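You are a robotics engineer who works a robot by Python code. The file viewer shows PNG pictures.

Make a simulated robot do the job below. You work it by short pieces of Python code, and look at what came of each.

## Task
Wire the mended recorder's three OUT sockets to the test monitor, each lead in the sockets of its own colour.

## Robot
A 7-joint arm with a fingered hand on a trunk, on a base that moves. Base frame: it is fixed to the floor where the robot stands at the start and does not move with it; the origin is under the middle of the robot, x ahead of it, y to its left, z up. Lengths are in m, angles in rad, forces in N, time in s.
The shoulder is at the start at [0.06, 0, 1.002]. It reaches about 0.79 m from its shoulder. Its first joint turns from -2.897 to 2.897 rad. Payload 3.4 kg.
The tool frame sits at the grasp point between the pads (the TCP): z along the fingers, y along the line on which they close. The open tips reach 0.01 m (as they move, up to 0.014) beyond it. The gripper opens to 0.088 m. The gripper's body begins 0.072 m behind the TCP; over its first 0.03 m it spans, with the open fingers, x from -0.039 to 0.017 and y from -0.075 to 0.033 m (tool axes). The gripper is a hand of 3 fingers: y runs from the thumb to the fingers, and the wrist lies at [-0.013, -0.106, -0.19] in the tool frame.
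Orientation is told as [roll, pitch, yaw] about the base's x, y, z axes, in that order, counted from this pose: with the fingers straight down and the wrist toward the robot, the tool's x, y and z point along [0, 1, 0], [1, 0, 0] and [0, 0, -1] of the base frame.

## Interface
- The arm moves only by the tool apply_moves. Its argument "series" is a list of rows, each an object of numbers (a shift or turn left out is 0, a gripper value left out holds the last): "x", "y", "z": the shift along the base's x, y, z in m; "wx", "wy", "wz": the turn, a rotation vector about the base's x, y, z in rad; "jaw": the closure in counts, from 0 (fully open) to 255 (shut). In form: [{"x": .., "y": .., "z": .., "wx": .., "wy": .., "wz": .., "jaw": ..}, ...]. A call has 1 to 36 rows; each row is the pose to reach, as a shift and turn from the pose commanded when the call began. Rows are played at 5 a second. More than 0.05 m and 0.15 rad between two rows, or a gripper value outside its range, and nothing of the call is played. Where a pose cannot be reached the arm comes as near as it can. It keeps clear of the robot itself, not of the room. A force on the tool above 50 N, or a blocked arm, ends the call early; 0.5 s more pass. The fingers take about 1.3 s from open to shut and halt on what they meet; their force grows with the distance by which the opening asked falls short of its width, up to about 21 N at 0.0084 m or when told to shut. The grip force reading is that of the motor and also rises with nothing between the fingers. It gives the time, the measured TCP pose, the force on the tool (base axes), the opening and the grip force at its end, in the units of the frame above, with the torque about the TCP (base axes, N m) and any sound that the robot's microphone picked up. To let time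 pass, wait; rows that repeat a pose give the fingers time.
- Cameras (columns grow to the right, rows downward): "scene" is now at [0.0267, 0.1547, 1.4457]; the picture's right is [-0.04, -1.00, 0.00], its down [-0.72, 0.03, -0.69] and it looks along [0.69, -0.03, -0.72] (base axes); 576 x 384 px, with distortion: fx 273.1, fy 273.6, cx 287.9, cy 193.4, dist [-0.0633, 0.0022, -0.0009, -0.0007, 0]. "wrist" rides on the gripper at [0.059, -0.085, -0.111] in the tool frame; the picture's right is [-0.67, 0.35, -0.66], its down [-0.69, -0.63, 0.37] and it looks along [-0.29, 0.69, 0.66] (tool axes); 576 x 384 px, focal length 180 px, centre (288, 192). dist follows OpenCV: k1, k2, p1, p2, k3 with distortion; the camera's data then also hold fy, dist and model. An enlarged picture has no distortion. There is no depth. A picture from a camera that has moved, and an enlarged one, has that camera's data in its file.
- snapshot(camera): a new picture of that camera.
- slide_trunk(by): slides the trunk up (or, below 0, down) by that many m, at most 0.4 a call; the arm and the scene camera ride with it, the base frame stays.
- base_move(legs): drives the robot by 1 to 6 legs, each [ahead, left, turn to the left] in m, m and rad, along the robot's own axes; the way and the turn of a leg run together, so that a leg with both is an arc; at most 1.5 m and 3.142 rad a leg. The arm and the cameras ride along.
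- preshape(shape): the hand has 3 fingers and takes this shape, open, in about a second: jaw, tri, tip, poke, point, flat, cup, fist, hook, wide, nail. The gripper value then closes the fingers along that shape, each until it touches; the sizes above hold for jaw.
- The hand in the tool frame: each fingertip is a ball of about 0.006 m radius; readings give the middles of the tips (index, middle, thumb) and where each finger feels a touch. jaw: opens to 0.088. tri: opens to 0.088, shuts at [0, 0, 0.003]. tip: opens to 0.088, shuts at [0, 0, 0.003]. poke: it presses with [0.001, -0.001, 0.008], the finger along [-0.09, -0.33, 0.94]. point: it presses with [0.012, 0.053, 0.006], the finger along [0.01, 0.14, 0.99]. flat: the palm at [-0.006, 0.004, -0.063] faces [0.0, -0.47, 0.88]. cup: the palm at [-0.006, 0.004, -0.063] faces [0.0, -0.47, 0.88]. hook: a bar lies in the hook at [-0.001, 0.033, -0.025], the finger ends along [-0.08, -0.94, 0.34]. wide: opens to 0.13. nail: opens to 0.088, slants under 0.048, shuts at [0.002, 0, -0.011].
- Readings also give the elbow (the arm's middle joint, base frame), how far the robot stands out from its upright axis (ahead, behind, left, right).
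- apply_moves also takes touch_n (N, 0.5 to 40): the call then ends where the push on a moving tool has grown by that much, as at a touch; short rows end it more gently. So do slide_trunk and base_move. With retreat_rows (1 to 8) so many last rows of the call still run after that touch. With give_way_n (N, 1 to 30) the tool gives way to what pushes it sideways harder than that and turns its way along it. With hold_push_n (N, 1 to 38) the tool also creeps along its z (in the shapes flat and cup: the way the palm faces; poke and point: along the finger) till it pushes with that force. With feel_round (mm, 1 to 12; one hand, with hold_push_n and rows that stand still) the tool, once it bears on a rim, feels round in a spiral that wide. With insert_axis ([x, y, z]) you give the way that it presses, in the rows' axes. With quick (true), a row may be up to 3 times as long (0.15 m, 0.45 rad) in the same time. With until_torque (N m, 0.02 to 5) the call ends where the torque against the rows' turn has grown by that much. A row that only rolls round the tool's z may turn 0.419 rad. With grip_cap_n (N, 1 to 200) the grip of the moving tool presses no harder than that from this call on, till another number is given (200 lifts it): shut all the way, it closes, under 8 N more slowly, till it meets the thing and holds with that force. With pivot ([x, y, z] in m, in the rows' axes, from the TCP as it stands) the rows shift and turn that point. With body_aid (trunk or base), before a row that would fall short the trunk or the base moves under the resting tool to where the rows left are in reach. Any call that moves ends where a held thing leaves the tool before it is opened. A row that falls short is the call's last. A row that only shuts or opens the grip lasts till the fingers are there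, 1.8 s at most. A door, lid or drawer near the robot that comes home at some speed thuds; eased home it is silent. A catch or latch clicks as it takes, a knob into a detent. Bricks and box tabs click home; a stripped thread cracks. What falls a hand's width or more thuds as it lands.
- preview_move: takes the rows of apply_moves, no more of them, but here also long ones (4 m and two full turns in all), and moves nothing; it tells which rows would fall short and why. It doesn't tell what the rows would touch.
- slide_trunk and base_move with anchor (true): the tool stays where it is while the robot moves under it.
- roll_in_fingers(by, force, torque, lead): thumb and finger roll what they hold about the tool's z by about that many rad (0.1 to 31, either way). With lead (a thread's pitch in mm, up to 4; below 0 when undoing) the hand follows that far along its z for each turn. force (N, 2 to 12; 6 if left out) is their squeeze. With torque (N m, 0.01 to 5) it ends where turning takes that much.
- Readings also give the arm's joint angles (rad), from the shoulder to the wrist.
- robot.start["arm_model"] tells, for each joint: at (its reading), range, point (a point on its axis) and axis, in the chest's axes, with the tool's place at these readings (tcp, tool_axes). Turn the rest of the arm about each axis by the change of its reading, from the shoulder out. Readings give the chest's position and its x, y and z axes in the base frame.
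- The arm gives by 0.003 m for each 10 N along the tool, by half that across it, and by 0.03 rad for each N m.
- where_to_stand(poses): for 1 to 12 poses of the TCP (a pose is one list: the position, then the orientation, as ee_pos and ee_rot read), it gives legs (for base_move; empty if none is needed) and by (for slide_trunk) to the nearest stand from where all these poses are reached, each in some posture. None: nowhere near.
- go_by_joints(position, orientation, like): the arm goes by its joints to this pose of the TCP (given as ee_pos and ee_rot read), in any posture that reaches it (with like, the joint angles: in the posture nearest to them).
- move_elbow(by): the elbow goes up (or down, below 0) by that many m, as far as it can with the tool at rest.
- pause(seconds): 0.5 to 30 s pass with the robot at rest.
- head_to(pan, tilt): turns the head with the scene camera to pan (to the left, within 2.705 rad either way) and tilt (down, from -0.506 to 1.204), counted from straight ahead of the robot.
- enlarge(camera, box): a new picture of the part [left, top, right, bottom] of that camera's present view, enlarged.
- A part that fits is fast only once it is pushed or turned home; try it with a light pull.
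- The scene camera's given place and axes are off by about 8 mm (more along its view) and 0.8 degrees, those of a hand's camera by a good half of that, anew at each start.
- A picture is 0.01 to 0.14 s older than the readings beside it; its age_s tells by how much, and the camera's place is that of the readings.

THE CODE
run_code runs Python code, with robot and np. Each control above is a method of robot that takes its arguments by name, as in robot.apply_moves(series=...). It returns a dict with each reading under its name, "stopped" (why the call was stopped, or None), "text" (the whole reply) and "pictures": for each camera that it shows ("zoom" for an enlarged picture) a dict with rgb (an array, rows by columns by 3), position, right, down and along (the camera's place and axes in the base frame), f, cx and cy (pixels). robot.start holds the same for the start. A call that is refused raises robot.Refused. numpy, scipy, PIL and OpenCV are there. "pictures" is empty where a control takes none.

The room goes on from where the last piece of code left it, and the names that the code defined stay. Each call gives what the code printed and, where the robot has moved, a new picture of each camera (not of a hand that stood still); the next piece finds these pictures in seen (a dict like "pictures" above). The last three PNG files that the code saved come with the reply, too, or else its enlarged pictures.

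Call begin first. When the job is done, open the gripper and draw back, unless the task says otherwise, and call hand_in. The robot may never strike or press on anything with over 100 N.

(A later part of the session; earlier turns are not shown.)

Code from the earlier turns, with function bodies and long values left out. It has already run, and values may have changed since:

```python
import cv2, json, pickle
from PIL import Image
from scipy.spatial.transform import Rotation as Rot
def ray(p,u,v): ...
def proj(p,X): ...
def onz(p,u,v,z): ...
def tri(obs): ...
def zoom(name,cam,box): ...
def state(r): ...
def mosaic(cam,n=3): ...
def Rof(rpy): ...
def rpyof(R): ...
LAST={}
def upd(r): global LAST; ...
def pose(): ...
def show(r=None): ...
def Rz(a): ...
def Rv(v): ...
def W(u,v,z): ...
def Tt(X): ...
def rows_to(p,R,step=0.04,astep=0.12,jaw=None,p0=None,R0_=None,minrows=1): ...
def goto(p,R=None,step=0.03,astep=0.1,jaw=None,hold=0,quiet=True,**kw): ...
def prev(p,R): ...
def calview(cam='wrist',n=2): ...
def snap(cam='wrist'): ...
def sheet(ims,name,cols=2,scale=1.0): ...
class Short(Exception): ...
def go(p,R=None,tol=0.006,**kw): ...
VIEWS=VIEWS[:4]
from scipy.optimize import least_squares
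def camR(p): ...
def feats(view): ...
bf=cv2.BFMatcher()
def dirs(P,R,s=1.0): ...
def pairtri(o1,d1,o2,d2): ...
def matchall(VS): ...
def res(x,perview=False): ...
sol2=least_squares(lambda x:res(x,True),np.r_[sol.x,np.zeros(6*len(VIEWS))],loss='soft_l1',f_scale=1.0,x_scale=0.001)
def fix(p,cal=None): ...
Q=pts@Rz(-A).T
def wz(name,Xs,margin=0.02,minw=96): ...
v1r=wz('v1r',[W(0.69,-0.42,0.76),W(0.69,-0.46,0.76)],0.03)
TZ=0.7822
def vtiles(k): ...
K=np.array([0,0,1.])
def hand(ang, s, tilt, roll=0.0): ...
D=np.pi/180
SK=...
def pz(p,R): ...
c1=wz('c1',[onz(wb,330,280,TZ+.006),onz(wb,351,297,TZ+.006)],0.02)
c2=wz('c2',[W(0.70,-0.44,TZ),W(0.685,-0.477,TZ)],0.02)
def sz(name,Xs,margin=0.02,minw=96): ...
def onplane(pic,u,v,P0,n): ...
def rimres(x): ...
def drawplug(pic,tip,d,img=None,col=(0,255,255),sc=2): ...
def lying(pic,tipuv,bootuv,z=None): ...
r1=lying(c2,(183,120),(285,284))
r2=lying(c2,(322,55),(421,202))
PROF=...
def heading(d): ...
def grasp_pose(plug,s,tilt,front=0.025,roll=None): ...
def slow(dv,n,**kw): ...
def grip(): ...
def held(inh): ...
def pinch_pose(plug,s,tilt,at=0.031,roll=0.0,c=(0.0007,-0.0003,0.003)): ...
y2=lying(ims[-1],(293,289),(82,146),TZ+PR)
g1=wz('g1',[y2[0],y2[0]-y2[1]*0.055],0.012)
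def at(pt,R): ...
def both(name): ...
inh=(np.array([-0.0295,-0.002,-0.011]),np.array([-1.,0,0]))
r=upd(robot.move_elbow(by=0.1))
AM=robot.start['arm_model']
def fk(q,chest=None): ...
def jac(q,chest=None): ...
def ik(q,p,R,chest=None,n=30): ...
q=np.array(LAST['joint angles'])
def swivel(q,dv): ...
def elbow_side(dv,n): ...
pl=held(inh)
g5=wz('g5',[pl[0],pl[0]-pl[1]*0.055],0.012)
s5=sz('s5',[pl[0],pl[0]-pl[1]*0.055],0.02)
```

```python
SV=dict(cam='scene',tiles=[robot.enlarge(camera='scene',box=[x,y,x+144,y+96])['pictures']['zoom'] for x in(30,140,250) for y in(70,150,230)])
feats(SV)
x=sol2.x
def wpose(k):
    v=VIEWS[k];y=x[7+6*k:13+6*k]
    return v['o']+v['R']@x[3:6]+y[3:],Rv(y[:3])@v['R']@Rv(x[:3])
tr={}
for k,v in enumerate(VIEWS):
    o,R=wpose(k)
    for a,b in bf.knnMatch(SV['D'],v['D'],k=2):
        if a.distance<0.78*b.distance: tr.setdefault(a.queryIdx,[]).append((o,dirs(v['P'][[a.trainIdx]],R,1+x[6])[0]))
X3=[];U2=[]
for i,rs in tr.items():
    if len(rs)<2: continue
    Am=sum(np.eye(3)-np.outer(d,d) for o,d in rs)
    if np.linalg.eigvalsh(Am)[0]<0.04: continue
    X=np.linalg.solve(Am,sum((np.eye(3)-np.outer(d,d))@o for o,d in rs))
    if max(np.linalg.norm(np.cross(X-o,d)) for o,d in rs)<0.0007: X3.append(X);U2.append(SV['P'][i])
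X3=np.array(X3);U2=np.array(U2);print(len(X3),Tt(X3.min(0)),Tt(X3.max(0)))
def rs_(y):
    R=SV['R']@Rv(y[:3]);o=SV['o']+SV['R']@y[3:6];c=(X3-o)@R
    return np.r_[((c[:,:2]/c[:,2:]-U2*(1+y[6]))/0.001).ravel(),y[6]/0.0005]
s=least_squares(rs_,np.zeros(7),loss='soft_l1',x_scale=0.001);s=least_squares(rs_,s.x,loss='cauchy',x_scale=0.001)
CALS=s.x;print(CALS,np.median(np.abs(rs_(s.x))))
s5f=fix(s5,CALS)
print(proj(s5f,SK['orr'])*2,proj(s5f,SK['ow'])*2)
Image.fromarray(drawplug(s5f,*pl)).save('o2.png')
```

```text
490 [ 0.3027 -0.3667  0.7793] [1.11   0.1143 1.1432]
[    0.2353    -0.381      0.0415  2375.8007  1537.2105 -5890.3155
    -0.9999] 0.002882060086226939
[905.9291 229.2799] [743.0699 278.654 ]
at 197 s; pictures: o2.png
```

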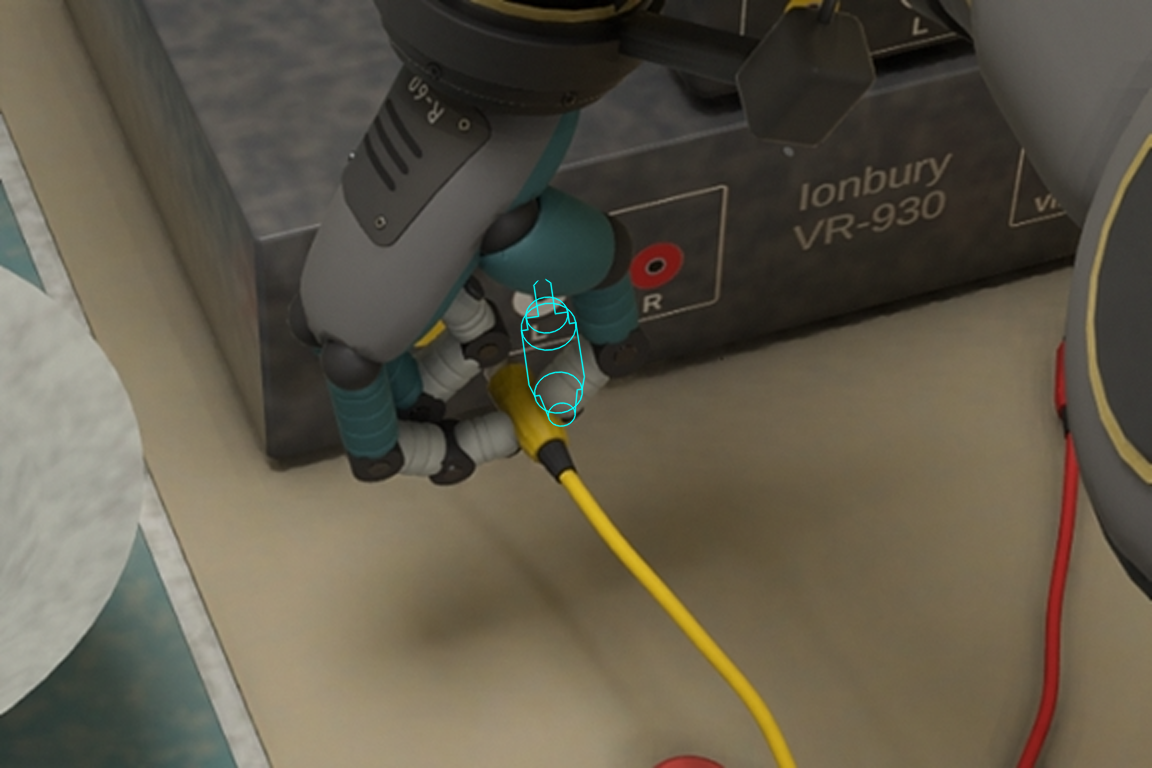

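```python
def rs_(y,m=slice(None)):
    R=SV['R']@Rv(y[:3]);o=SV['o']+SV['R']@y[3:6];c=(X3[m]-o)@R
    return ((c[:,:2]/c[:,2:]-U2[m])/0.001).ravel()
m=np.linalg.norm(rs_(np.zeros(6)).reshape(-1,2),axis=1)<60;print(m.sum())
s=least_squares(lambda y:rs_(y,m),np.zeros(6),loss='soft_l1',x_scale=0.001)
m=np.linalg.norm(rs_(s.x).reshape(-1,2),axis=1)<3;print(m.sum())
s=least_squares(lambda y:rs_(y,m),s.x,loss='soft_l1',x_scale=0.001)
CALS=np.r_[s.x,0];print(CALS,np.median(np.abs(rs_(s.x,m))))
s5f=fix(s5,CALS)
print(proj(s5f,SK['orr'])*2,proj(s5f,SK['ow'])*2)
def crop(img,c,w=400,h=300,k=2):
    x0=int(np.clip(c[0]-w/2,0,img.shape[1]-w));y0=int(np.clip(c[1]-h/2,0,img.shape[0]-h))
    return cv2.resize(img[y0:y0+h,x0:x0+w],None,fx=k,fy=k,interpolation=cv2.INTER_CUBIC)
Image.fromarray(drawplug(s5f,*pl)).save('o2.png')
```

```text
464
458
[ 0.0097  0.0113 -0.0162  0.0038  0.0024 -0.0079  0.    ] 0.1936822514453096
[656.5468 268.7744] [541.4345 297.4014]
at 197 s; pictures: o2.png
```

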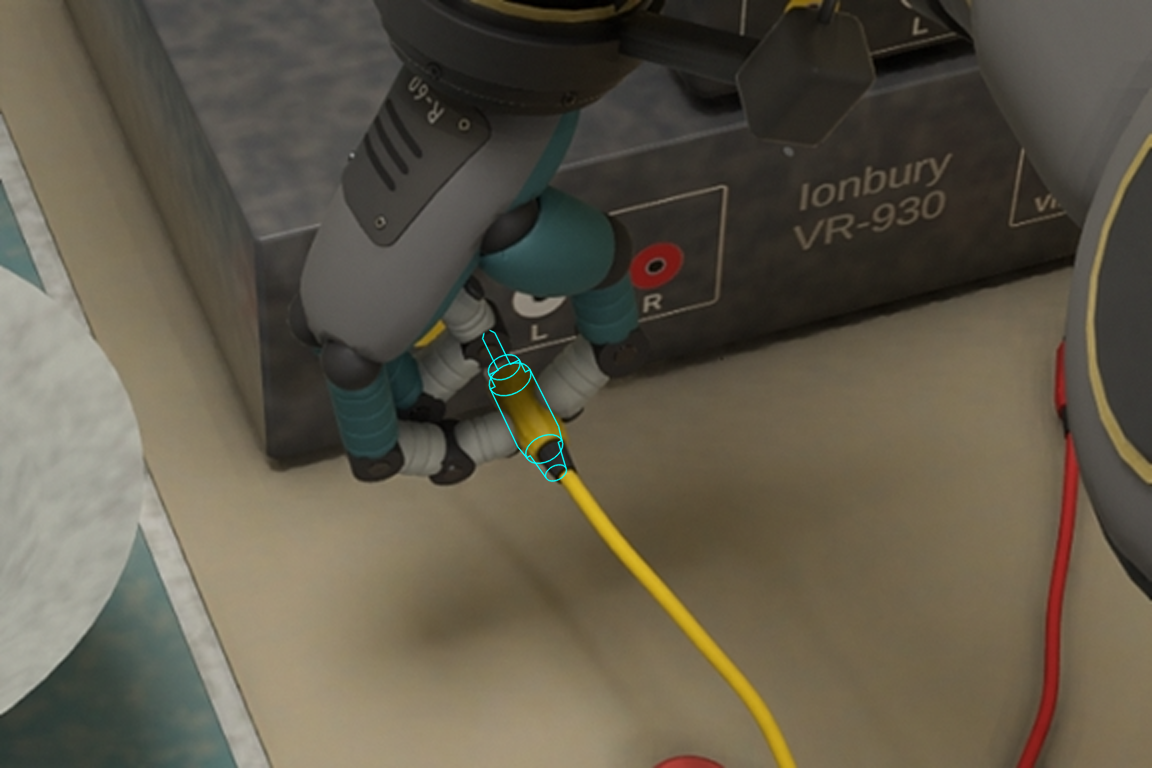

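```python
from scipy.ndimage import map_coordinates
def projN(p,X):
    c=(X-p['position'])@np.array([p['right'],p['down'],p['along']]).T
    return np.c_[p['cx']+p['f']*c[:,0]/c[:,2],p['cy']+p['f']*c[:,1]/c[:,2]]
def modelpts(pic,tip,d,keep=None):
    vd=tip-d*0.03-pic['position'];e1=np.cross(d,vd);e1/=np.linalg.norm(e1);e2=np.cross(d,e1)
    if e2@vd>0: e2=-e2
    X=[];Tn=[]
    for (a0,r0),(a1,r1) in zip(PROF,PROF[1:]):
        if a1-a0<0.002: continue
        for s in(1,-1):
            for t in np.linspace(0.12,0.88,int((a1-a0)/0.0008)):
                X.append(tip-d*(a0+t*(a1-a0))+s*e1*(r0+t*(r1-r0)));Tn.append(-d*(a1-a0)+s*e1*(r1-r0))
    behind=d@vd>0
    for a,r in([PROF[5],PROF[8],PROF[9],PROF[3]] if behind else [PROF[4],PROF[7],PROF[9],PROF[3]]):
        for t in np.linspace(0.25,np.pi-0.25,9):
            if (a,r)==PROF[9] and behind: r=0.0021
            X.append(tip-d*a+r*(e1*np.cos(t)+e2*np.sin(t)));Tn.append(-e1*np.sin(t)+e2*np.cos(t))
    X=np.array(X);Tn=np.array(Tn);Tn/=np.linalg.norm(Tn,axis=1,keepdims=True)
    u=projN(pic,X);t2=projN(pic,X+Tn*1e-4)-u;t2/=np.linalg.norm(t2,axis=1,keepdims=True)
    return u,np.c_[-t2[:,1],t2[:,0]]
def fitplug(pics,tip,d,wins=(1.2,0.8,0.6,0.4,0.3),prior=None,verbose=True):
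    labs=[cv2.GaussianBlur(cv2.cvtColor(p['rgb'],cv2.COLOR_RGB2LAB).astype(np.float32),(0,0),0.8) for p in pics]
    tip=tip.copy();d=d/np.linalg.norm(d)
    for w in wins:
        T=[]
        for pic,lab in zip(pics,labs):
            pxmm=pic['f']/((tip-pic['position'])@pic['along'])*0.001
            u,n=modelpts(pic,tip,d);ww=max(w*pxmm,2.0);ss=np.arange(-ww,ww+0.01,0.25)
            xy=u[:,None]+n[:,None]*ss[None,:,None]
            smp=lambda q:np.stack([map_coordinates(lab[...,c],[q[...,1],q[...,0]],order=1,mode='nearest') for c in range(3)],-1)
            g=np.linalg.norm((smp(xy+n[:,None]*0.7)-smp(xy-n[:,None]*0.7))*[1,1.5,1.5],axis=-1)
            k=(g*np.exp(-0.5*(ss/ww)**2)).argmax(1);st=g[np.arange(len(k)),k]
            wt=np.clip((st-3)/10,0,1)*((k>0)&(k<len(ss)-1))
            T.append((u+n*ss[k][:,None],n,wt))
        a=np.cross(d,K);a/=np.linalg.norm(a);b=np.cross(d,a)
        def mk(x):
            dd=d+a*x[3]+b*x[4];dd/=np.linalg.norm(dd);return tip-d*0.03+x[:3]+dd*0.03,dd
        def f(x):
            t_,d_=mk(x);out=[((modelpts(pic,t_,d_)[0]-tg)*n).sum(1)*wt for pic,(tg,n,wt) in zip(pics,T)]
            if prior is not None: out.append(prior(t_,d_))
            return np.concatenate(out+[x[:3]/0.02,x[3:]/0.5])
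        s=least_squares(f,np.zeros(5),loss='soft_l1',f_scale=0.6,x_scale=[1e-3]*3+[0.03]*2);tip,d=mk(s.x)
    if verbose:
        dt=Tt(d);print('tip',Tt(tip),'yaw',round(np.degrees(np.arctan2(dt[1],dt[0])),1),'pitch',round(np.degrees(np.arcsin(dt[2])),1),'inl',int((np.abs(s.fun)<1).sum()),'of',len(s.fun))
    return tip,d
def tohand(pl,ps=None):
    p,R=ps or pose();return R.T@(pl[0]-p),R.T@pl[1]
def overlay(pics,pl,name='o1.png'):
    out=[]
    for pic in pics:
        L=np.linalg.norm(proj(pic,pl[0])-proj(pic,pl[0]-pl[1]*0.052));sc=2 if L>150 else 5
        out.append(crop(drawplug(pic,*pl,sc=sc),proj(pic,pl[0]-pl[1]*0.024)*sc,700,640,1))
    sheet(out,name,cols=len(out))
bt=tri([(g5,161,89),(s5f,283,237)]);fr=tri([(g5,348,232),(s5f,253,190)]);print(bt,fr)
d0=fr[0]-bt[0];d0/=np.linalg.norm(d0)
pl=fitplug([g5,s5f],bt[0]+d0*0.052,d0);inh=tohand(pl);print(inh)
overlay([g5,s5f],pl)
```

```text
(array([ 0.6896, -0.0225,  0.8722]), [0.0008, 0.0008]) (array([ 0.722 , -0.007 ,  0.8716]), [0.0004, 0.0004])
tip [ 0.6913 -0.2566  0.8724] yaw 5.6 pitch 1.9 inl 278 of 321
(array([-0.0265, -0.0003, -0.0142]), array([-0.9942,  0.0753, -0.0768]))
at 197 s; pictures: o1.png
```

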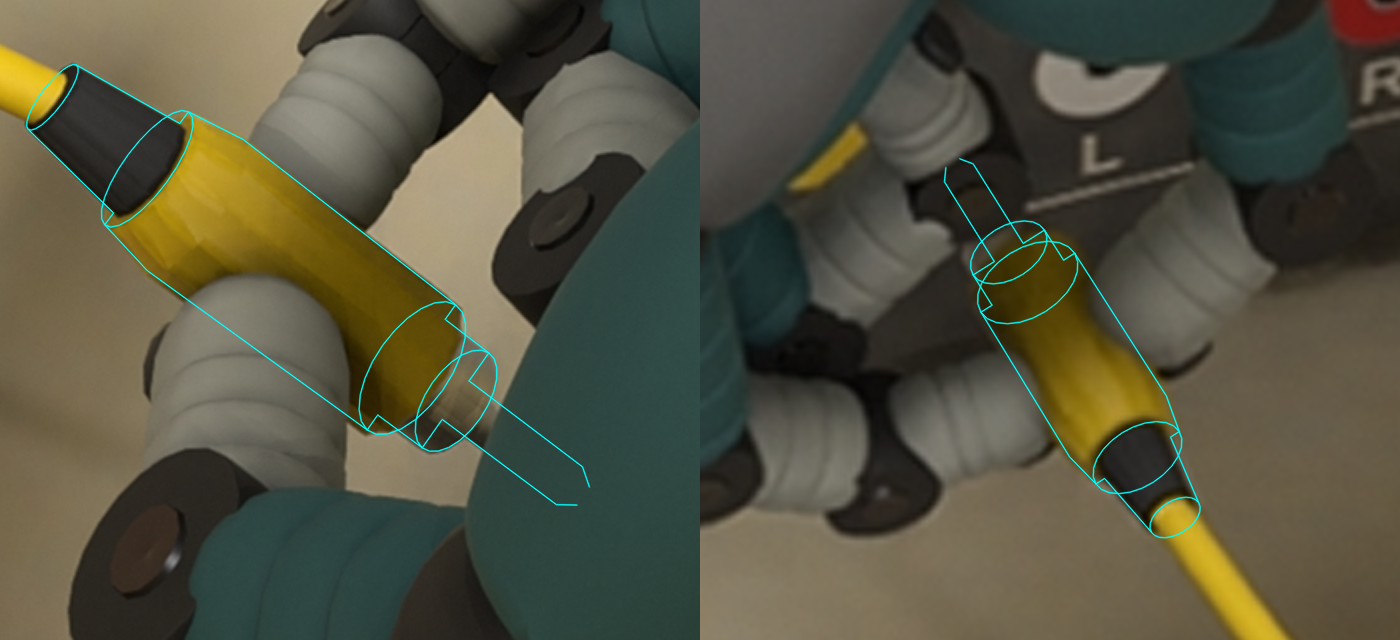

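```python
for n,m in dict(rec=(np.abs(Q[:,0]-0.746)<0.008)&(Q[:,2]>0.79)&(Q[:,2]<0.862)&(Q[:,1]<-0.22),mon=(np.abs(Q[:,0]-0.753)<0.008)&(Q[:,2]>0.88)&(Q[:,1]<-0.35)).items():
    P=Q[m];s=least_squares(lambda c:(c[0]+c[1]*(P[:,1]+0.35)+c[2]*(P[:,2]-0.85)-P[:,0])/0.0007,[0.745,0,0],loss='soft_l1')
    print(n,m.sum(),s.x,P.min(0),P.max(0),np.median(np.abs(s.fun)))
def hole(pic,X,rmm=3.5):
    c=proj(pic,X);pxmm=pic['f']/((X-pic['position'])@pic['along'])*0.001
    # rectify on the face plane, find the ring's centre there
    n=81;g=np.linspace(-0.012,0.012,n);vv,zz=np.meshgrid(g,g)
    P=X+vv.reshape(-1,1)*W(0,-1,0)-zz.reshape(-1,1)*K
    uv=projN(pic,P);im=np.stack([map_coordinates(pic['rgb'][...,k].astype(float),[uv[:,1],uv[:,0]],order=1) for k in range(3)],-1).reshape(n,n,3)
    b=im.max(-1);best=None
    def score(o):
        r=np.hypot(vv-o[0],zz-o[1]);sg=lambda x:1/(1+np.exp(-x/0.0003))
        t=(sg(0.0075-r)*sg(r-0.0022));msk=r<0.0095
        return -np.corrcoef(t[msk],b[msk])[0,1]
    from scipy.optimize import minimize
    o=min([(score((i,j)),(i,j)) for i in np.arange(-0.003,0.0031,0.001) for j in np.arange(-0.003,0.0031,0.001)])[1]
    s=minimize(lambda o:score(o*1e-3),np.array(o)*1e3,method='Nelder-Mead',options=dict(xatol=0.01,initial_simplex=np.array(o)*1e3+np.array([[0,0],[.5,0],[0,.5]])))
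    Y=X+s.x[0]*1e-3*W(0,-1,0)-s.x[1]*1e-3*K
    return Y,round(-s.fun,2),proj(pic,Y)
g6=wz('g6',[SK['ow'],SK['orr']],0.015)
for nm,pic in(('wrist',g6),('scene',s5f)):
    Y,c,uv=hole(pic,SK['orr']);print(nm,Tt(Y),c,uv)
print(Tt(SK['orr']))
```

```text
rec 60 [ 0.7473 -0.0148  0.0301] [ 0.7429 -0.4078  0.7984] [ 0.7508 -0.2262  0.8608] 1.0534226719379918
mon 27 [ 0.7517 -0.0217  0.0037] [ 0.7514 -0.5242  0.8833] [ 0.7565 -0.353   1.0885] 0.5381624507385029
wrist [ 0.7452 -0.3266  0.8258] 0.87 [244.5262 280.5245]
scene [ 0.7452 -0.3269  0.8279] 0.91 [327.4324 132.4877]
[ 0.7452 -0.3275  0.8263]
at 197 s; pictures: 343_zoom.png
```

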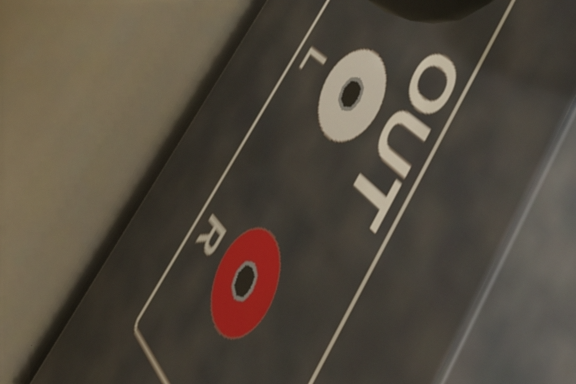

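```python
NH=1.0*D;NV=W(np.cos(NH),np.sin(NH),0);LV=np.cross(K,NV)
def rot_between(a,b):
    c=np.cross(a,b);s=np.linalg.norm(c)
    return np.eye(3) if s<1e-9 else Rv(c/s*np.arctan2(s,a@b))
def aim(tipw,inh,d=None,R=None):
    d=NV if d is None else d
    R=pose()[1] if R is None else R
    R=rot_between(R@inh[1],d)@R
    return tipw-R@inh[0],R
def align(pic,uv,X):
    a=ray(pic,*uv)[1];b=X-pic['position'];b/=np.linalg.norm(b);Rr=rot_between(a,b);q=dict(pic)
    for n in('right','down','along'): q[n]=Rr@pic[n]
    return q
def rel(X,S): return np.round(np.array([(X-S)@NV,(X-S)@LV,(X-S)[2]])*1000,1)
p,R=aim(SK['oy']-NV*0.015,inh);pz(p,R)
go(p,R,step=0.01,hold=3);show();grip()
pl=held(inh)
g5=wz('g5',[pl[0],pl[0]-pl[1]*0.055],0.012);s5=fix(sz('s5',[pl[0],pl[0]-pl[1]*0.03,SK['orr']],0.01),CALS);g6=wz('g6',[SK['ow'],SK['orr']],0.012)
for k in('ow','orr'):
    for nm,pic in(('wrist',g6),('scene',s5)):
        Y,c,uv=hole(pic,SK[k]);print(k,nm,rel(Y,SK[k]),c)
pl=fitplug([g5,s5],*pl);print(rel(pl[0],SK['oy']))
overlay([g5,s5],pl);sheet([g6,s5],'s.png')
```

```text
wrist [ 0.7216 -0.2795  1.0302] cam [ 0.6457 -0.2877  0.9525]
every row is in reach
fingertips at the last pose, as now bent (base frame): [[0.743, 0.008, 0.821], [0.752, 0.019, 0.858], [0.749, -0.007, 0.829]]
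{'t': 199.0, 'ee_pos': [0.7491, -0.0016, 0.8131], 'ee_rot': [0.034, 0.438, 1.857], 'force': [-0.2, 0.7, 0.8], 'ft_torque': [-0.01, 0.0, -0.03], 'width': 0.0058, 'finger_force': 9.2, 'stopped': None, 'joint angles': [0.419, 1.098, 0.562, 0.892, -0.298, 1.279, -1.517], 'elbow': [0.4803, -0.1115, 1.0915]}
w 0.0058 F 9.2 tips [[0.0032, 0.0064, -0.0115], [-0.007, -0.0018, -0.0483], [0.0021, -0.0112, -0.0124]] touch [[0.0031, 0.004, -0.0109], None, [0.0024, -0.0071, -0.0117]]
ow wrist [ 0.   0.9 -1.9] 0.81
ow scene [0.1 5.  4.8] 0.44
orr wrist [ 0.   0.7 -1.7] 0.85
orr scene [0.  0.5 1.7] 0.89
tip [ 0.7275 -0.2581  0.8258] yaw 1.2 pitch -0.4 inl 285 of 321
[-16.6   0.8   0. ]
at 199 s; pictures: scene, wrist, o1.png, s.png
```

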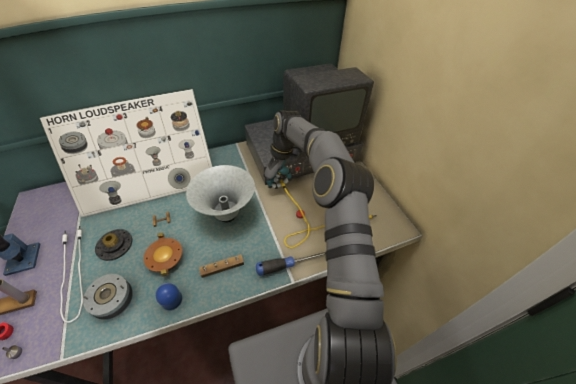

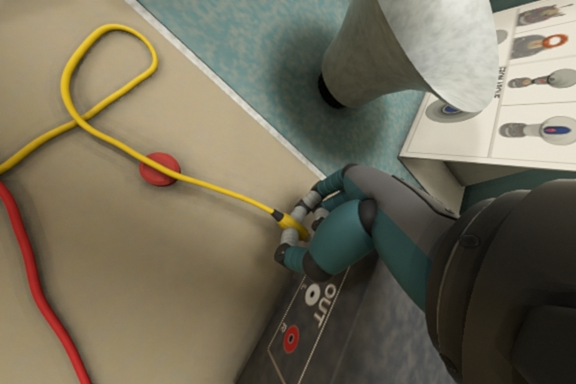

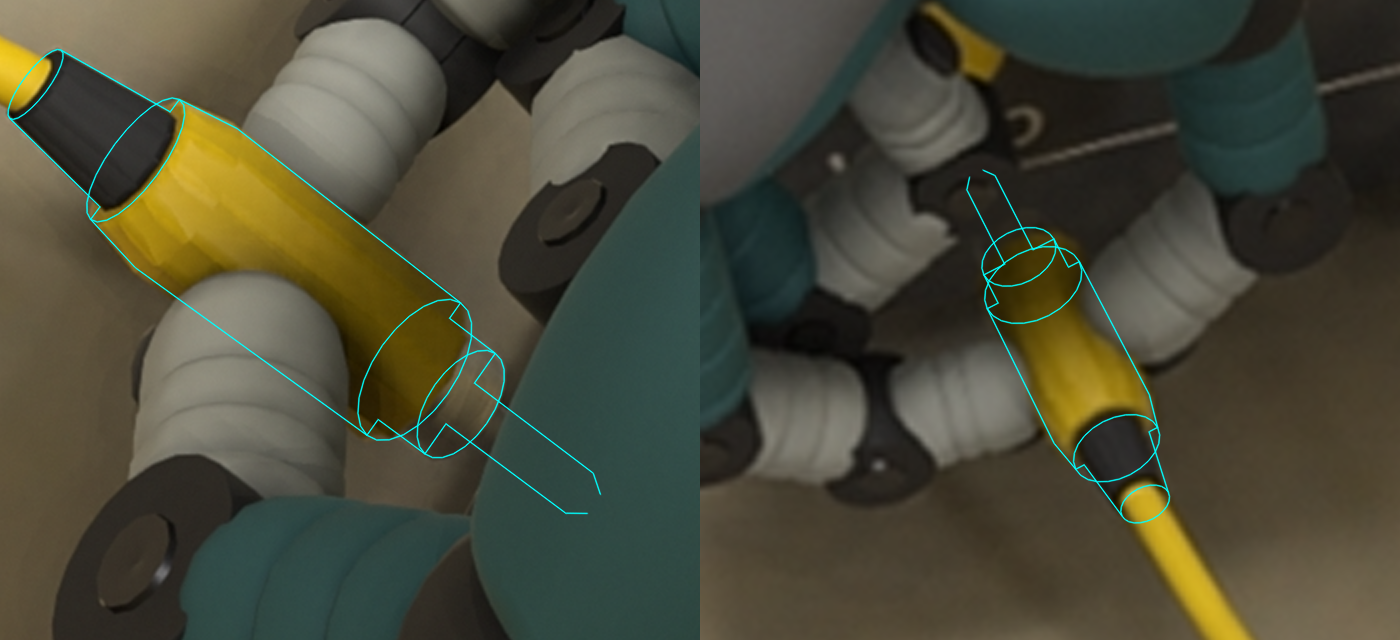

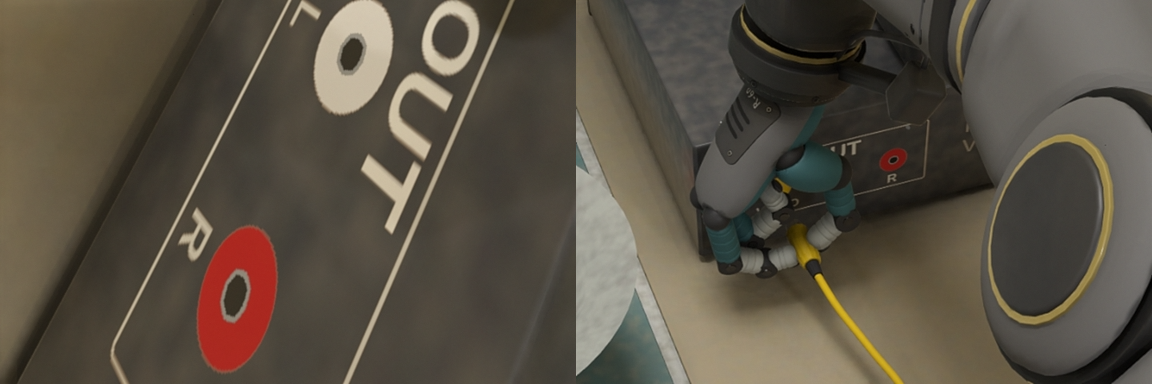

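```python
inh=tohand(pl)
St=SK['oy']+LV*0.0008-K*0.0008
p,R=aim(St-NV*0.005,inh);go(p,R,step=0.005,hold=3);print(rel(held(inh)[0],St))
r=slow(NV*0.011,22,touch_n=2.0);print(rel(held(inh)[0],St),Tt(r['force']),r['stopped']);grip()
def look(Ss=('orr',),name='o1.png',scene=True):
    global g5,s5,g6
    pl=held(inh)
    g5=wz('g5',[pl[0],pl[0]-pl[1]*0.055],0.012);pics=[g5]
    if scene:
        s5=fix(sz('s5',[pl[0],pl[0]-pl[1]*0.03]+[SK[k] for k in Ss],0.01),CALS);pics.append(s5)
        for k in Ss:
            Y,c,uv=hole(s5,SK[k]);print(k,'scene',rel(Y,SK[k]),c)
    pl=fitplug(pics,*pl);overlay(pics,pl,name);return pl
pl=look();print(rel(pl[0],St))
```

```text
[-6.3  0.6 -0.4]
[-1.  -1.1 -0.6] [-2.0032  0.6382 -0.6   ] stopped in row 8: the force on the tool changed by as much as was asked; the commanded pose now lies on the row's line, as far along as the tool got
w 0.0045 F 9.5 tips [[0.0037, 0.0062, -0.0105], [-0.007, -0.0018, -0.0483], [0.0036, -0.011, -0.0105]] touch [[0.0029, 0.0043, -0.0104], None, [0.0032, -0.007, -0.012]]
orr scene [0.  0.6 1.4] 0.91
tip [ 0.7426 -0.2611  0.8252] yaw -3.5 pitch 4.5 inl 294 of 321
[-1.5 -3.3  0.2]
at 202 s; pictures: scene, wrist, o1.png
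```

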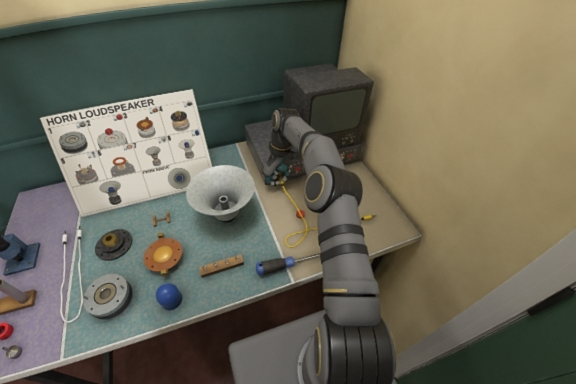

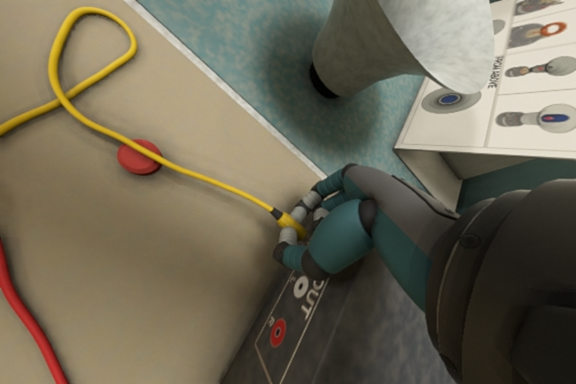

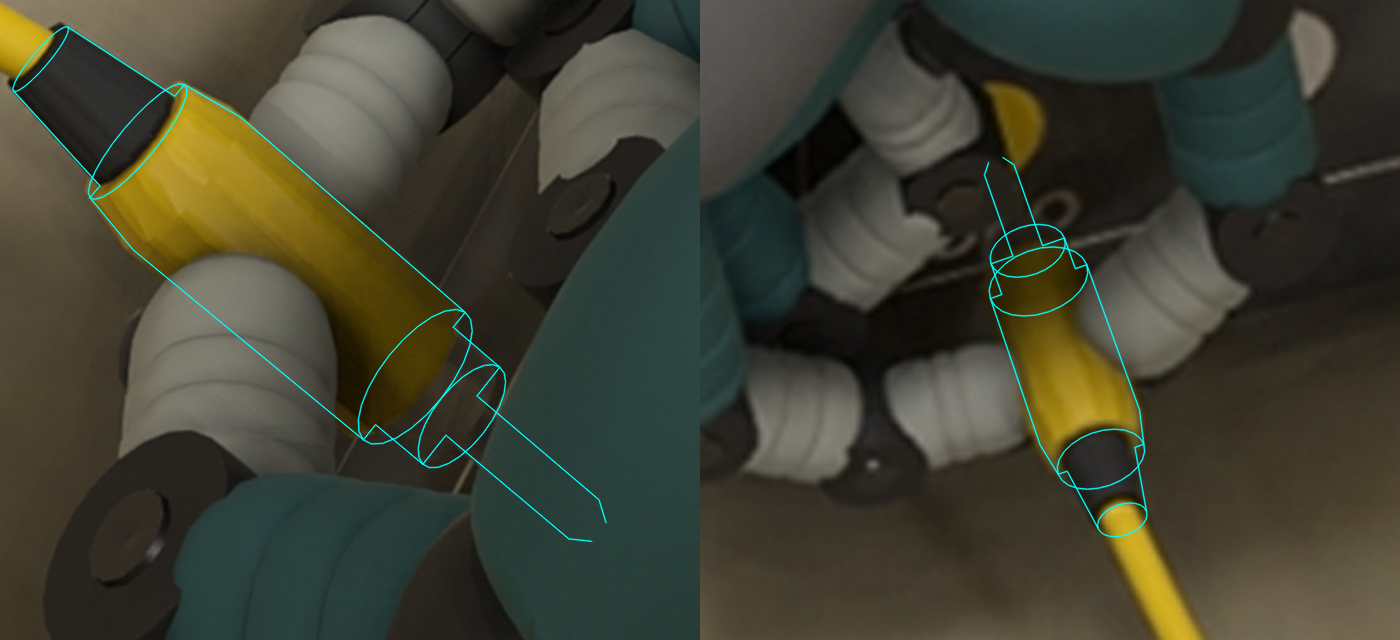

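```python
r=slow(-NV*0.007,5);r=upd(robot.pause(seconds=0.5))
O0=W(0.7435,-0.2926,0.8260);M0=W(0.7512,-0.4042,0.9005)
SK.update(oy=O0+LV*0.034,ow=O0,orr=O0-LV*0.034,my=M0+LV*0.034,mw=M0,mr=M0-LV*0.034)
def localize(wobs,sig=0.0015):
    def f(t): return np.r_[np.concatenate([(proj(pic,X+t)-uv)/0.5 for pic,uv,X in wobs]),t/sig]
    s=least_squares(f,np.zeros(3),x_scale=1e-3);return s.x,s.fun
def measure(target,wv,sv,name='o1.png',off=None):
    global g5,s5,g6,OFF
    if wv:
        wobs=[]
        for k in wv:
            g6=wz('g6',[SK[k]],0.012);Y,c,uv=hole(g6,SK[k]);print(k,'wrist',rel(Y,SK[k]),c)
            if c>0.7: wobs.append((g6,uv,SK[k]))
        OFF,f=localize(wobs);print('offset',rel(OFF,0*OFF),f.round(1))
    elif off is not None: OFF=off
    pl=held(inh)
    g5=wz('g5',[pl[0],pl[0]-pl[1]*0.055],0.012)
    s5=fix(sz('s5',[pl[0],pl[0]-pl[1]*0.03]+[SK[k] for k in sv],0.01),CALS)
    hs=[(hole(s5,SK[k]+K*0.0015),k) for k in sv];(Y,c,uv),k=max(hs,key=lambda h:h[0][1]);print('scene',k,rel(Y,SK[k]),c)
    s5=align(s5,uv,SK[k]+OFF)
    pl=fitplug([g5,s5],*pl);overlay([g5,s5],pl,name)
    print('tip rel target',rel(pl[0],SK[target]+OFF),'in hand',tohand(pl));return pl
pl=measure('oy',['ow','orr'],['orr'])
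```

```text
ow wrist [-0.  -0.   1.6] 0.89
orr wrist [0.  0.4 1.8] 0.89
offset [ 1.1 -0.1  0.2] [ 0.8  0.3 -0.7 -0.3  0.7  0.2  0.1]
scene orr [0.  0.2 3. ] 0.9
tip [ 0.7375 -0.2608  0.825 ] yaw -2.2 pitch 4.1 inl 303 of 321
tip rel target [-6.6 -2.  -1.2] in hand (array([-0.0278, -0.0019, -0.0147]), array([-0.9935,  0.0039, -0.1138]))
at 204 s; pictures: scene, wrist, o1.png
```

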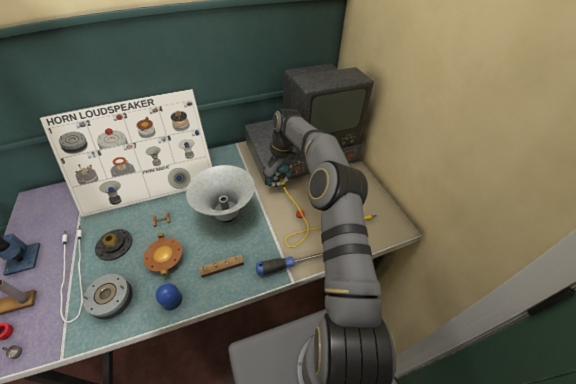

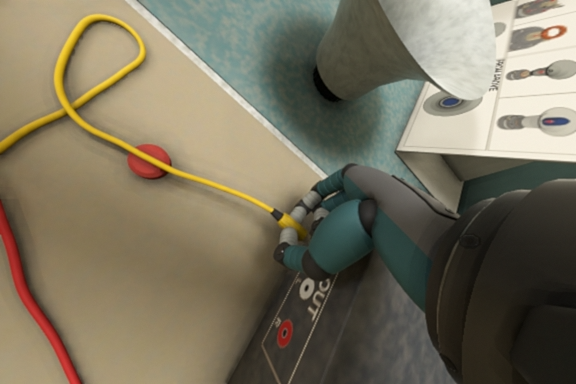

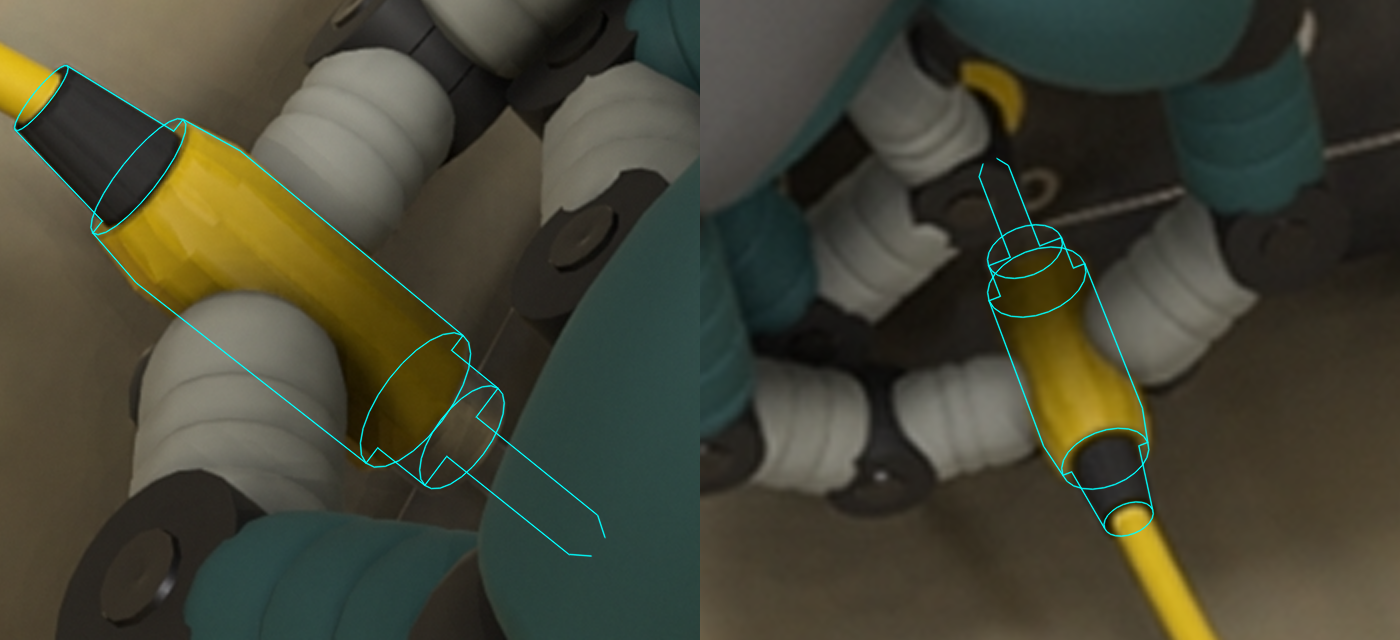

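```python
inh=tohand(pl)
dd=NV*np.cos(3*D)+K*np.sin(3*D)
p,R=aim(SK['oy']+OFF-NV*0.003,inh,d=dd);go(p,R,step=0.002,astep=0.02,hold=3);print(rel(held(inh)[0],SK['oy']+OFF))
pl=measure('oy',['ow','orr'],['orr'])
```

```text
[-3.1 -0.1  0.1]
ow wrist [0.  0.2 0.8] 0.88
orr wrist [0.  0.5 1. ] 0.9
offset [ 0.7  0.1 -0.1] [ 1.1  0.6 -1.1 -0.5  0.4  0.3 -0. ]
scene orr [0.  0.2 3. ] 0.91
tip [ 0.7406 -0.2582  0.8285] yaw 0.9 pitch 7.4 inl 298 of 321
tip rel target [-3.   0.3  2.6] in hand (array([-0.0273, -0.0022, -0.017 ]), array([-0.9825, -0.0269, -0.1842]))
at 205 s; pictures: scene, wrist, o1.png
```

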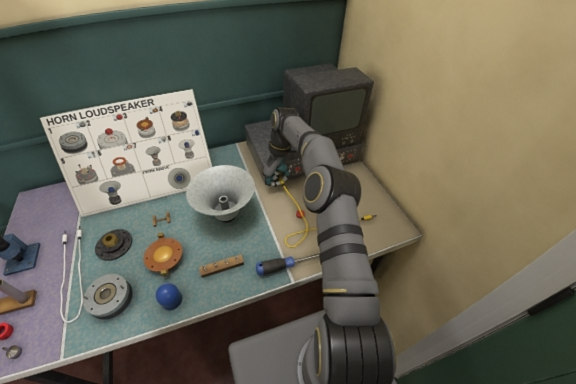

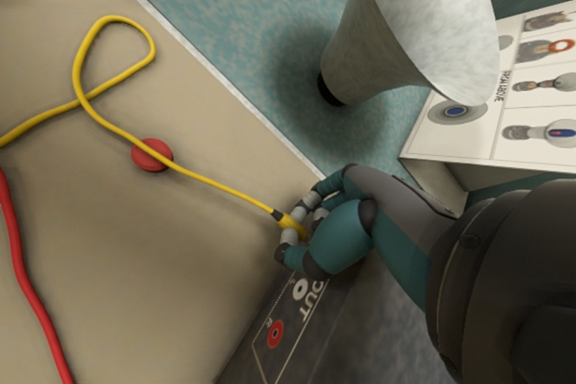

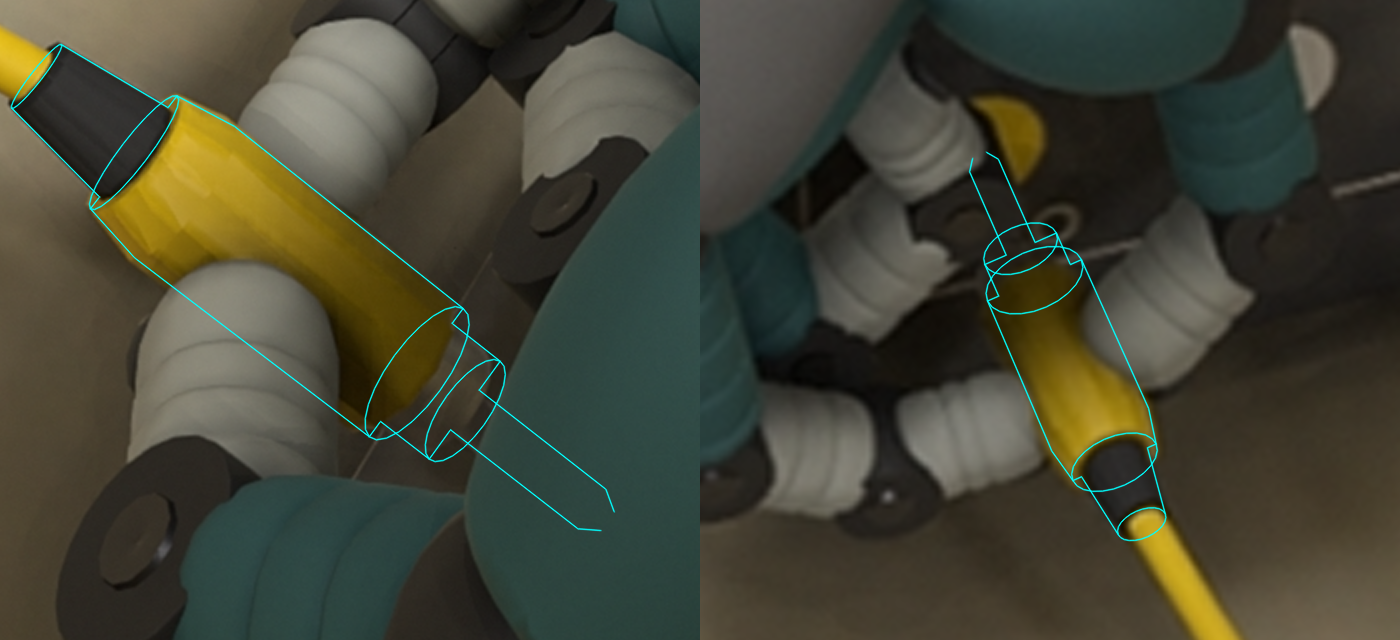

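```python
def featimg(p):
    f=cv2.GaussianBlur(p['rgb'].astype(np.float32),(0,0),0.7)+8
    l=np.log(f);return np.stack([l.mean(-1)*45,(l[...,0]-l[...,2])*45,(l[...,0]-l[...,1])*45],-1)
def edges(pic,lab,tip,d,w):
    pxmm=pic['f']/((tip-pic['position'])@pic['along'])*0.001
    u,n=modelpts(pic,tip,d);ww=max(w*pxmm,1.6);ss=np.arange(-ww,ww+0.01,0.2)
    xy=u[:,None]+n[:,None]*ss[None,:,None]
    smp=lambda q:np.stack([map_coordinates(lab[...,c],[q[...,1],q[...,0]],order=1,mode='nearest') for c in range(3)],-1)
    g=np.linalg.norm(smp(xy+n[:,None]*0.8)-smp(xy-n[:,None]*0.8),axis=-1)
    k=(g*np.exp(-0.4*(ss/ww)**2)).argmax(1);st=g[np.arange(len(k)),k]
    wt=np.clip((st-4)/14,0,1)*((k>0)&(k<len(ss)-1))
    return u+n*ss[k][:,None],n,wt
NS=None
def modelpts(pic,tip,d):
    vd=tip-d*0.03-pic['position'];e1=np.cross(d,vd);e1/=np.linalg.norm(e1);e2=np.cross(d,e1)
    if e2@vd>0: e2=-e2
    X=[];Tn=[]
    for (i,N) in((1,12),(3,4),(5,24),(6,4),(8,10)):
        (a0,r0),(a1,r1)=PROF[i],PROF[i+1]
        for s in(1,-1):
            for t in np.linspace(0.12,0.88,N):
                X.append(tip-d*(a0+t*(a1-a0))+s*e1*(r0+t*(r1-r0)));Tn.append(-d*(a1-a0)+s*e1*(r1-r0))
    behind=d@vd>0
    for j,N in(((5,16),(8,16),(9,8),(3,8)) if behind else ((4,16),(7,16),(9,8),(3,8))):
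        a,r=PROF[j]
        if j==9 and behind: r=0.0021
        for t in np.linspace(0.3,np.pi-0.3,N):
            X.append(tip-d*a+r*(e1*np.cos(t)+e2*np.sin(t)));Tn.append(-e1*np.sin(t)+e2*np.cos(t))
    for t in(-0.5,0,0.5):
        X.append(tip-d*0.0017+0.0017*(d*np.cos(t)+e1*np.sin(t)));Tn.append(-d*np.sin(t)+e1*np.cos(t))
    X=np.array(X);Tn=np.array(Tn);Tn/=np.linalg.norm(Tn,axis=1,keepdims=True)
    u=projN(pic,X);t2=projN(pic,X+Tn*1e-4)-u;t2/=np.linalg.norm(t2,axis=1,keepdims=True)
    return u,np.c_[-t2[:,1],t2[:,0]]
def setprof(z):
    global PROF
    a1,a2,a3,a4,rp,rc,rb,rr,r5,r6=z
    PROF=[(0,0.0008),(0.0015,rp),(a1,rp),(a1,rc),(a2,rc),(a2,rb),(a3-0.0045,rb),(a3,rr),(a3,r5),(a4,r6)]
Z=np.array([0.0135,0.018,0.0435,0.052,0.0017,0.0042,0.0056,0.0048,0.0038,0.0027]);setprof(Z)
data=[(c2,r1),(c2,r2),(c1,lying(c1,(369,136),(322,321))),(g1,y2),(v1r,lying(v1r,(378,86),(314,183))),(v1r,lying(v1r,(452.5,153),(397,253)))]
labs=[featimg(p) for p,_ in data];X0=np.array([[*pl_[0][:2],np.arctan2(pl_[1][1],pl_[1][0])] for _,pl_ in data])
mkp=lambda x:(np.r_[x[:2],TZ+0.0056],np.array([np.cos(x[2]),np.sin(x[2]),0]))
for w in(1.0,0.8,0.5,0.4,0.3):
    T=[edges(p,lab,*mkp(x_),w) for (p,_),lab,x_ in zip(data,labs,X0)]
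    def f(v):
        setprof(v[:10]);return np.concatenate([((modelpts(p,*mkp(x_))[0]-tg)*n).sum(1)*wt for (p,_),x_,(tg,n,wt) in zip(data,v[10:].reshape(-1,3),T)])
    s=least_squares(f,np.r_[Z,X0.ravel()],loss='soft_l1',f_scale=0.6,x_scale=1e-3);Z=s.x[:10];X0=s.x[10:].reshape(-1,3);setprof(Z)
print(Z*1000,np.median(np.abs(s.fun)))
def fitplug(pics,tip,d,wins=(1.5,1.2,1.0,0.8,0.6,0.4,0.3),prior=None,verbose=True):
    labs=[featimg(p) for p in pics];tip=tip.copy();d=d/np.linalg.norm(d)
    for w in wins:
        T=[edges(p,lab,tip,d,w) for p,lab in zip(pics,labs)]
        a=np.cross(d,K);a/=np.linalg.norm(a);b=np.cross(d,a)
        def mk(x):
            dd=d+a*x[3]+b*x[4];dd/=np.linalg.norm(dd);return tip-d*0.03+x[:3]+dd*0.03,dd
        def f(x):
            t_,d_=mk(x);out=[((modelpts(pic,t_,d_)[0]-tg)*n).sum(1)*wt for pic,(tg,n,wt) in zip(pics,T)]
            if prior is not None: out.append(prior(t_,d_))
            return np.concatenate(out+[x[:3]/0.02,x[3:]/0.5])
        s=least_squares(f,np.zeros(5),loss='soft_l1',f_scale=0.6,x_scale=[1e-3]*3+[0.03]*2);tip,d=mk(s.x)
    if verbose:
        dt=Tt(d);print('tip',Tt(tip),'yaw',round(np.degrees(np.arctan2(dt[1],dt[0])),1),'pitch',round(np.degrees(np.arcsin(dt[2])),1),'good',int(((np.abs(s.fun)<1)&(s.fun!=0)).sum()),'of',len(s.fun))
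    return tip,d
def bright(p,g=0.6):
    q=dict(p);q['rgb']=(255*(p['rgb']/255.)**g).astype(np.uint8);return q
_ov=overlay
def overlay(pics,pl,name='o1.png'): _ov([bright(p) for p in pics],pl,name)
for st in(held(inh),pl):
    for pics in([g5],[g5,s5]):
        q=fitplug(pics,*st);print(len(pics),rel(q[0],SK['oy']+OFF),tohand(q))
overlay([g5,s5],q)
```

```text
tip [ 0.4683 -0.4923  0.7882] len 0.052 heading -99.1
tip [ 0.7284 -0.4548  0.7882] len 0.0518 heading -27.2
tip [ 0.7105 -0.4904  0.7882] len 0.052 heading -27.4
[14.1996 19.2228 44.1367 52.7527  1.6363  4.3353  5.7623  4.6975  3.8585
  2.6744] 0.17742108015337554
tip [ 0.7417 -0.2576  0.8236] yaw 1.5 pitch 1.9 good 112 of 164
1 [-1.9  0.9 -2.3] (array([-0.0286,  0.0004, -0.0129]), array([-0.9945,  0.0237, -0.1022]))
tip [ 0.7416 -0.2576  0.8237] yaw 1.6 pitch 1.5 good 222 of 323
2 [-2.   0.9 -2.3] (array([-0.0285,  0.0004, -0.0129]), array([-0.9949,  0.0275, -0.0967]))
tip [ 0.7417 -0.2576  0.8236] yaw 1.5 pitch 2.0 good 111 of 164
1 [-1.8  0.9 -2.3] (array([-0.0287,  0.0004, -0.0129]), array([-0.9944,  0.023 , -0.1032]))
tip [ 0.7416 -0.2576  0.8237] yaw 1.6 pitch 1.5 good 223 of 323
2 [-2.   0.9 -2.3] (array([-0.0285,  0.0004, -0.0129]), array([-0.9949,  0.0275, -0.0967]))
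at 205 s; pictures: o1.png
```

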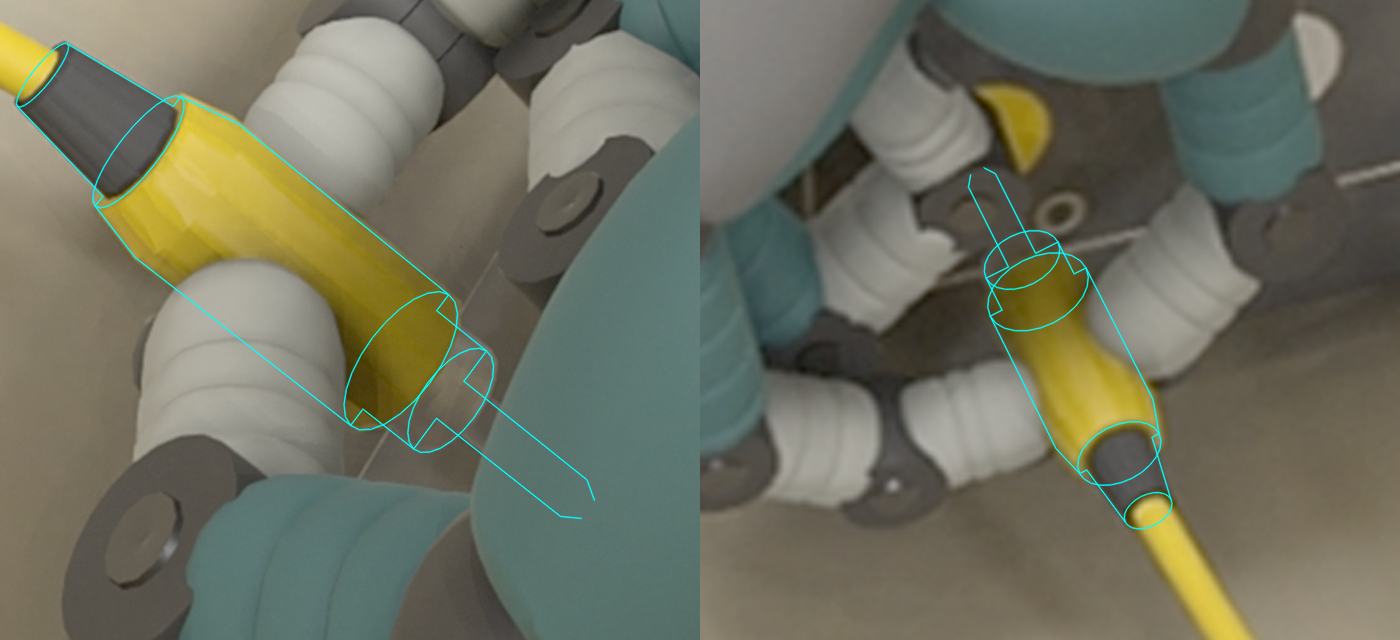

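```python
def nudge(dv,n=2,hold=2,**kw):
    rows=[dict(x=float(dv[0]*i/n),y=float(dv[1]*i/n),z=float(dv[2]*i/n)) for i in range(1,n+1)]
    return upd(robot.apply_moves(series=rows+[rows[-1]]*hold,**kw))
pl=q;inh=tohand(pl)
e=SK['oy']+OFF-NV*0.002-pl[0];nudge(e)
pl=measure('oy',['ow','orr'],['orr']);inh=tohand(pl)
e=rel(pl[0],SK['oy']+OFF)
if np.hypot(e[1],e[2])<0.7:
    r=slow(NV*0.008,16,touch_n=2.0);print(rel(held(inh)[0],SK['oy']+OFF),Tt(r['force']),r['stopped']);grip()
    pl=measure('oy',['ow','orr'],['orr'],name='o2.png')
```

```text
ow wrist [-0.  -0.8  0.4] 0.85
orr wrist [-0.  -0.7  0.6] 0.87
offset [-0.1 -0.7  0.6] [ 0.7  0.4 -0.6 -0.4  0.1 -0.5  0.4]
scene orr [0.  0.2 3. ] 0.91
tip [ 0.7406 -0.2592  0.8271] yaw 1.8 pitch 2.1 good 222 of 323
tip rel target [-2.3  0.2  0.5] in hand (array([-0.027 , -0.0007, -0.0145]), array([-0.9938,  0.0259, -0.108 ]))
[3.8 0.8 0.9] [-0.959  -0.2836  0.4   ] stopped in row 14: the force on the tool changed by as much as was asked; the commanded pose now lies on the row's line, as far along as the tool got
w 0.0045 F 9.1 tips [[0.0037, 0.0062, -0.0105], [-0.007, -0.0018, -0.0483], [0.0016, -0.0118, -0.0115]] touch [[0.0022, 0.0042, -0.0099], None, [0.0023, -0.0074, -0.0118]]
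ow wrist [-0.  -0.   2.9] 0.9
orr wrist [0.  0.5 3. ] 0.9
offset [ 1.3 -0.1  0.9] [ 0.8  0.5 -0.8 -0.5  0.8  0.3  0.6]
scene orr [-0.  -0.   3.1] 0.91
tip [ 0.7477 -0.259   0.8272] yaw 2.1 pitch 2.4 good 230 of 323
tip rel target [ 3.4 -0.4  0.3] in hand (array([-0.0281, -0.001 , -0.014 ]), array([-0.9934,  0.0271, -0.1113]))
at 210 s; pictures: scene, wrist, o1.png, o2.png
```

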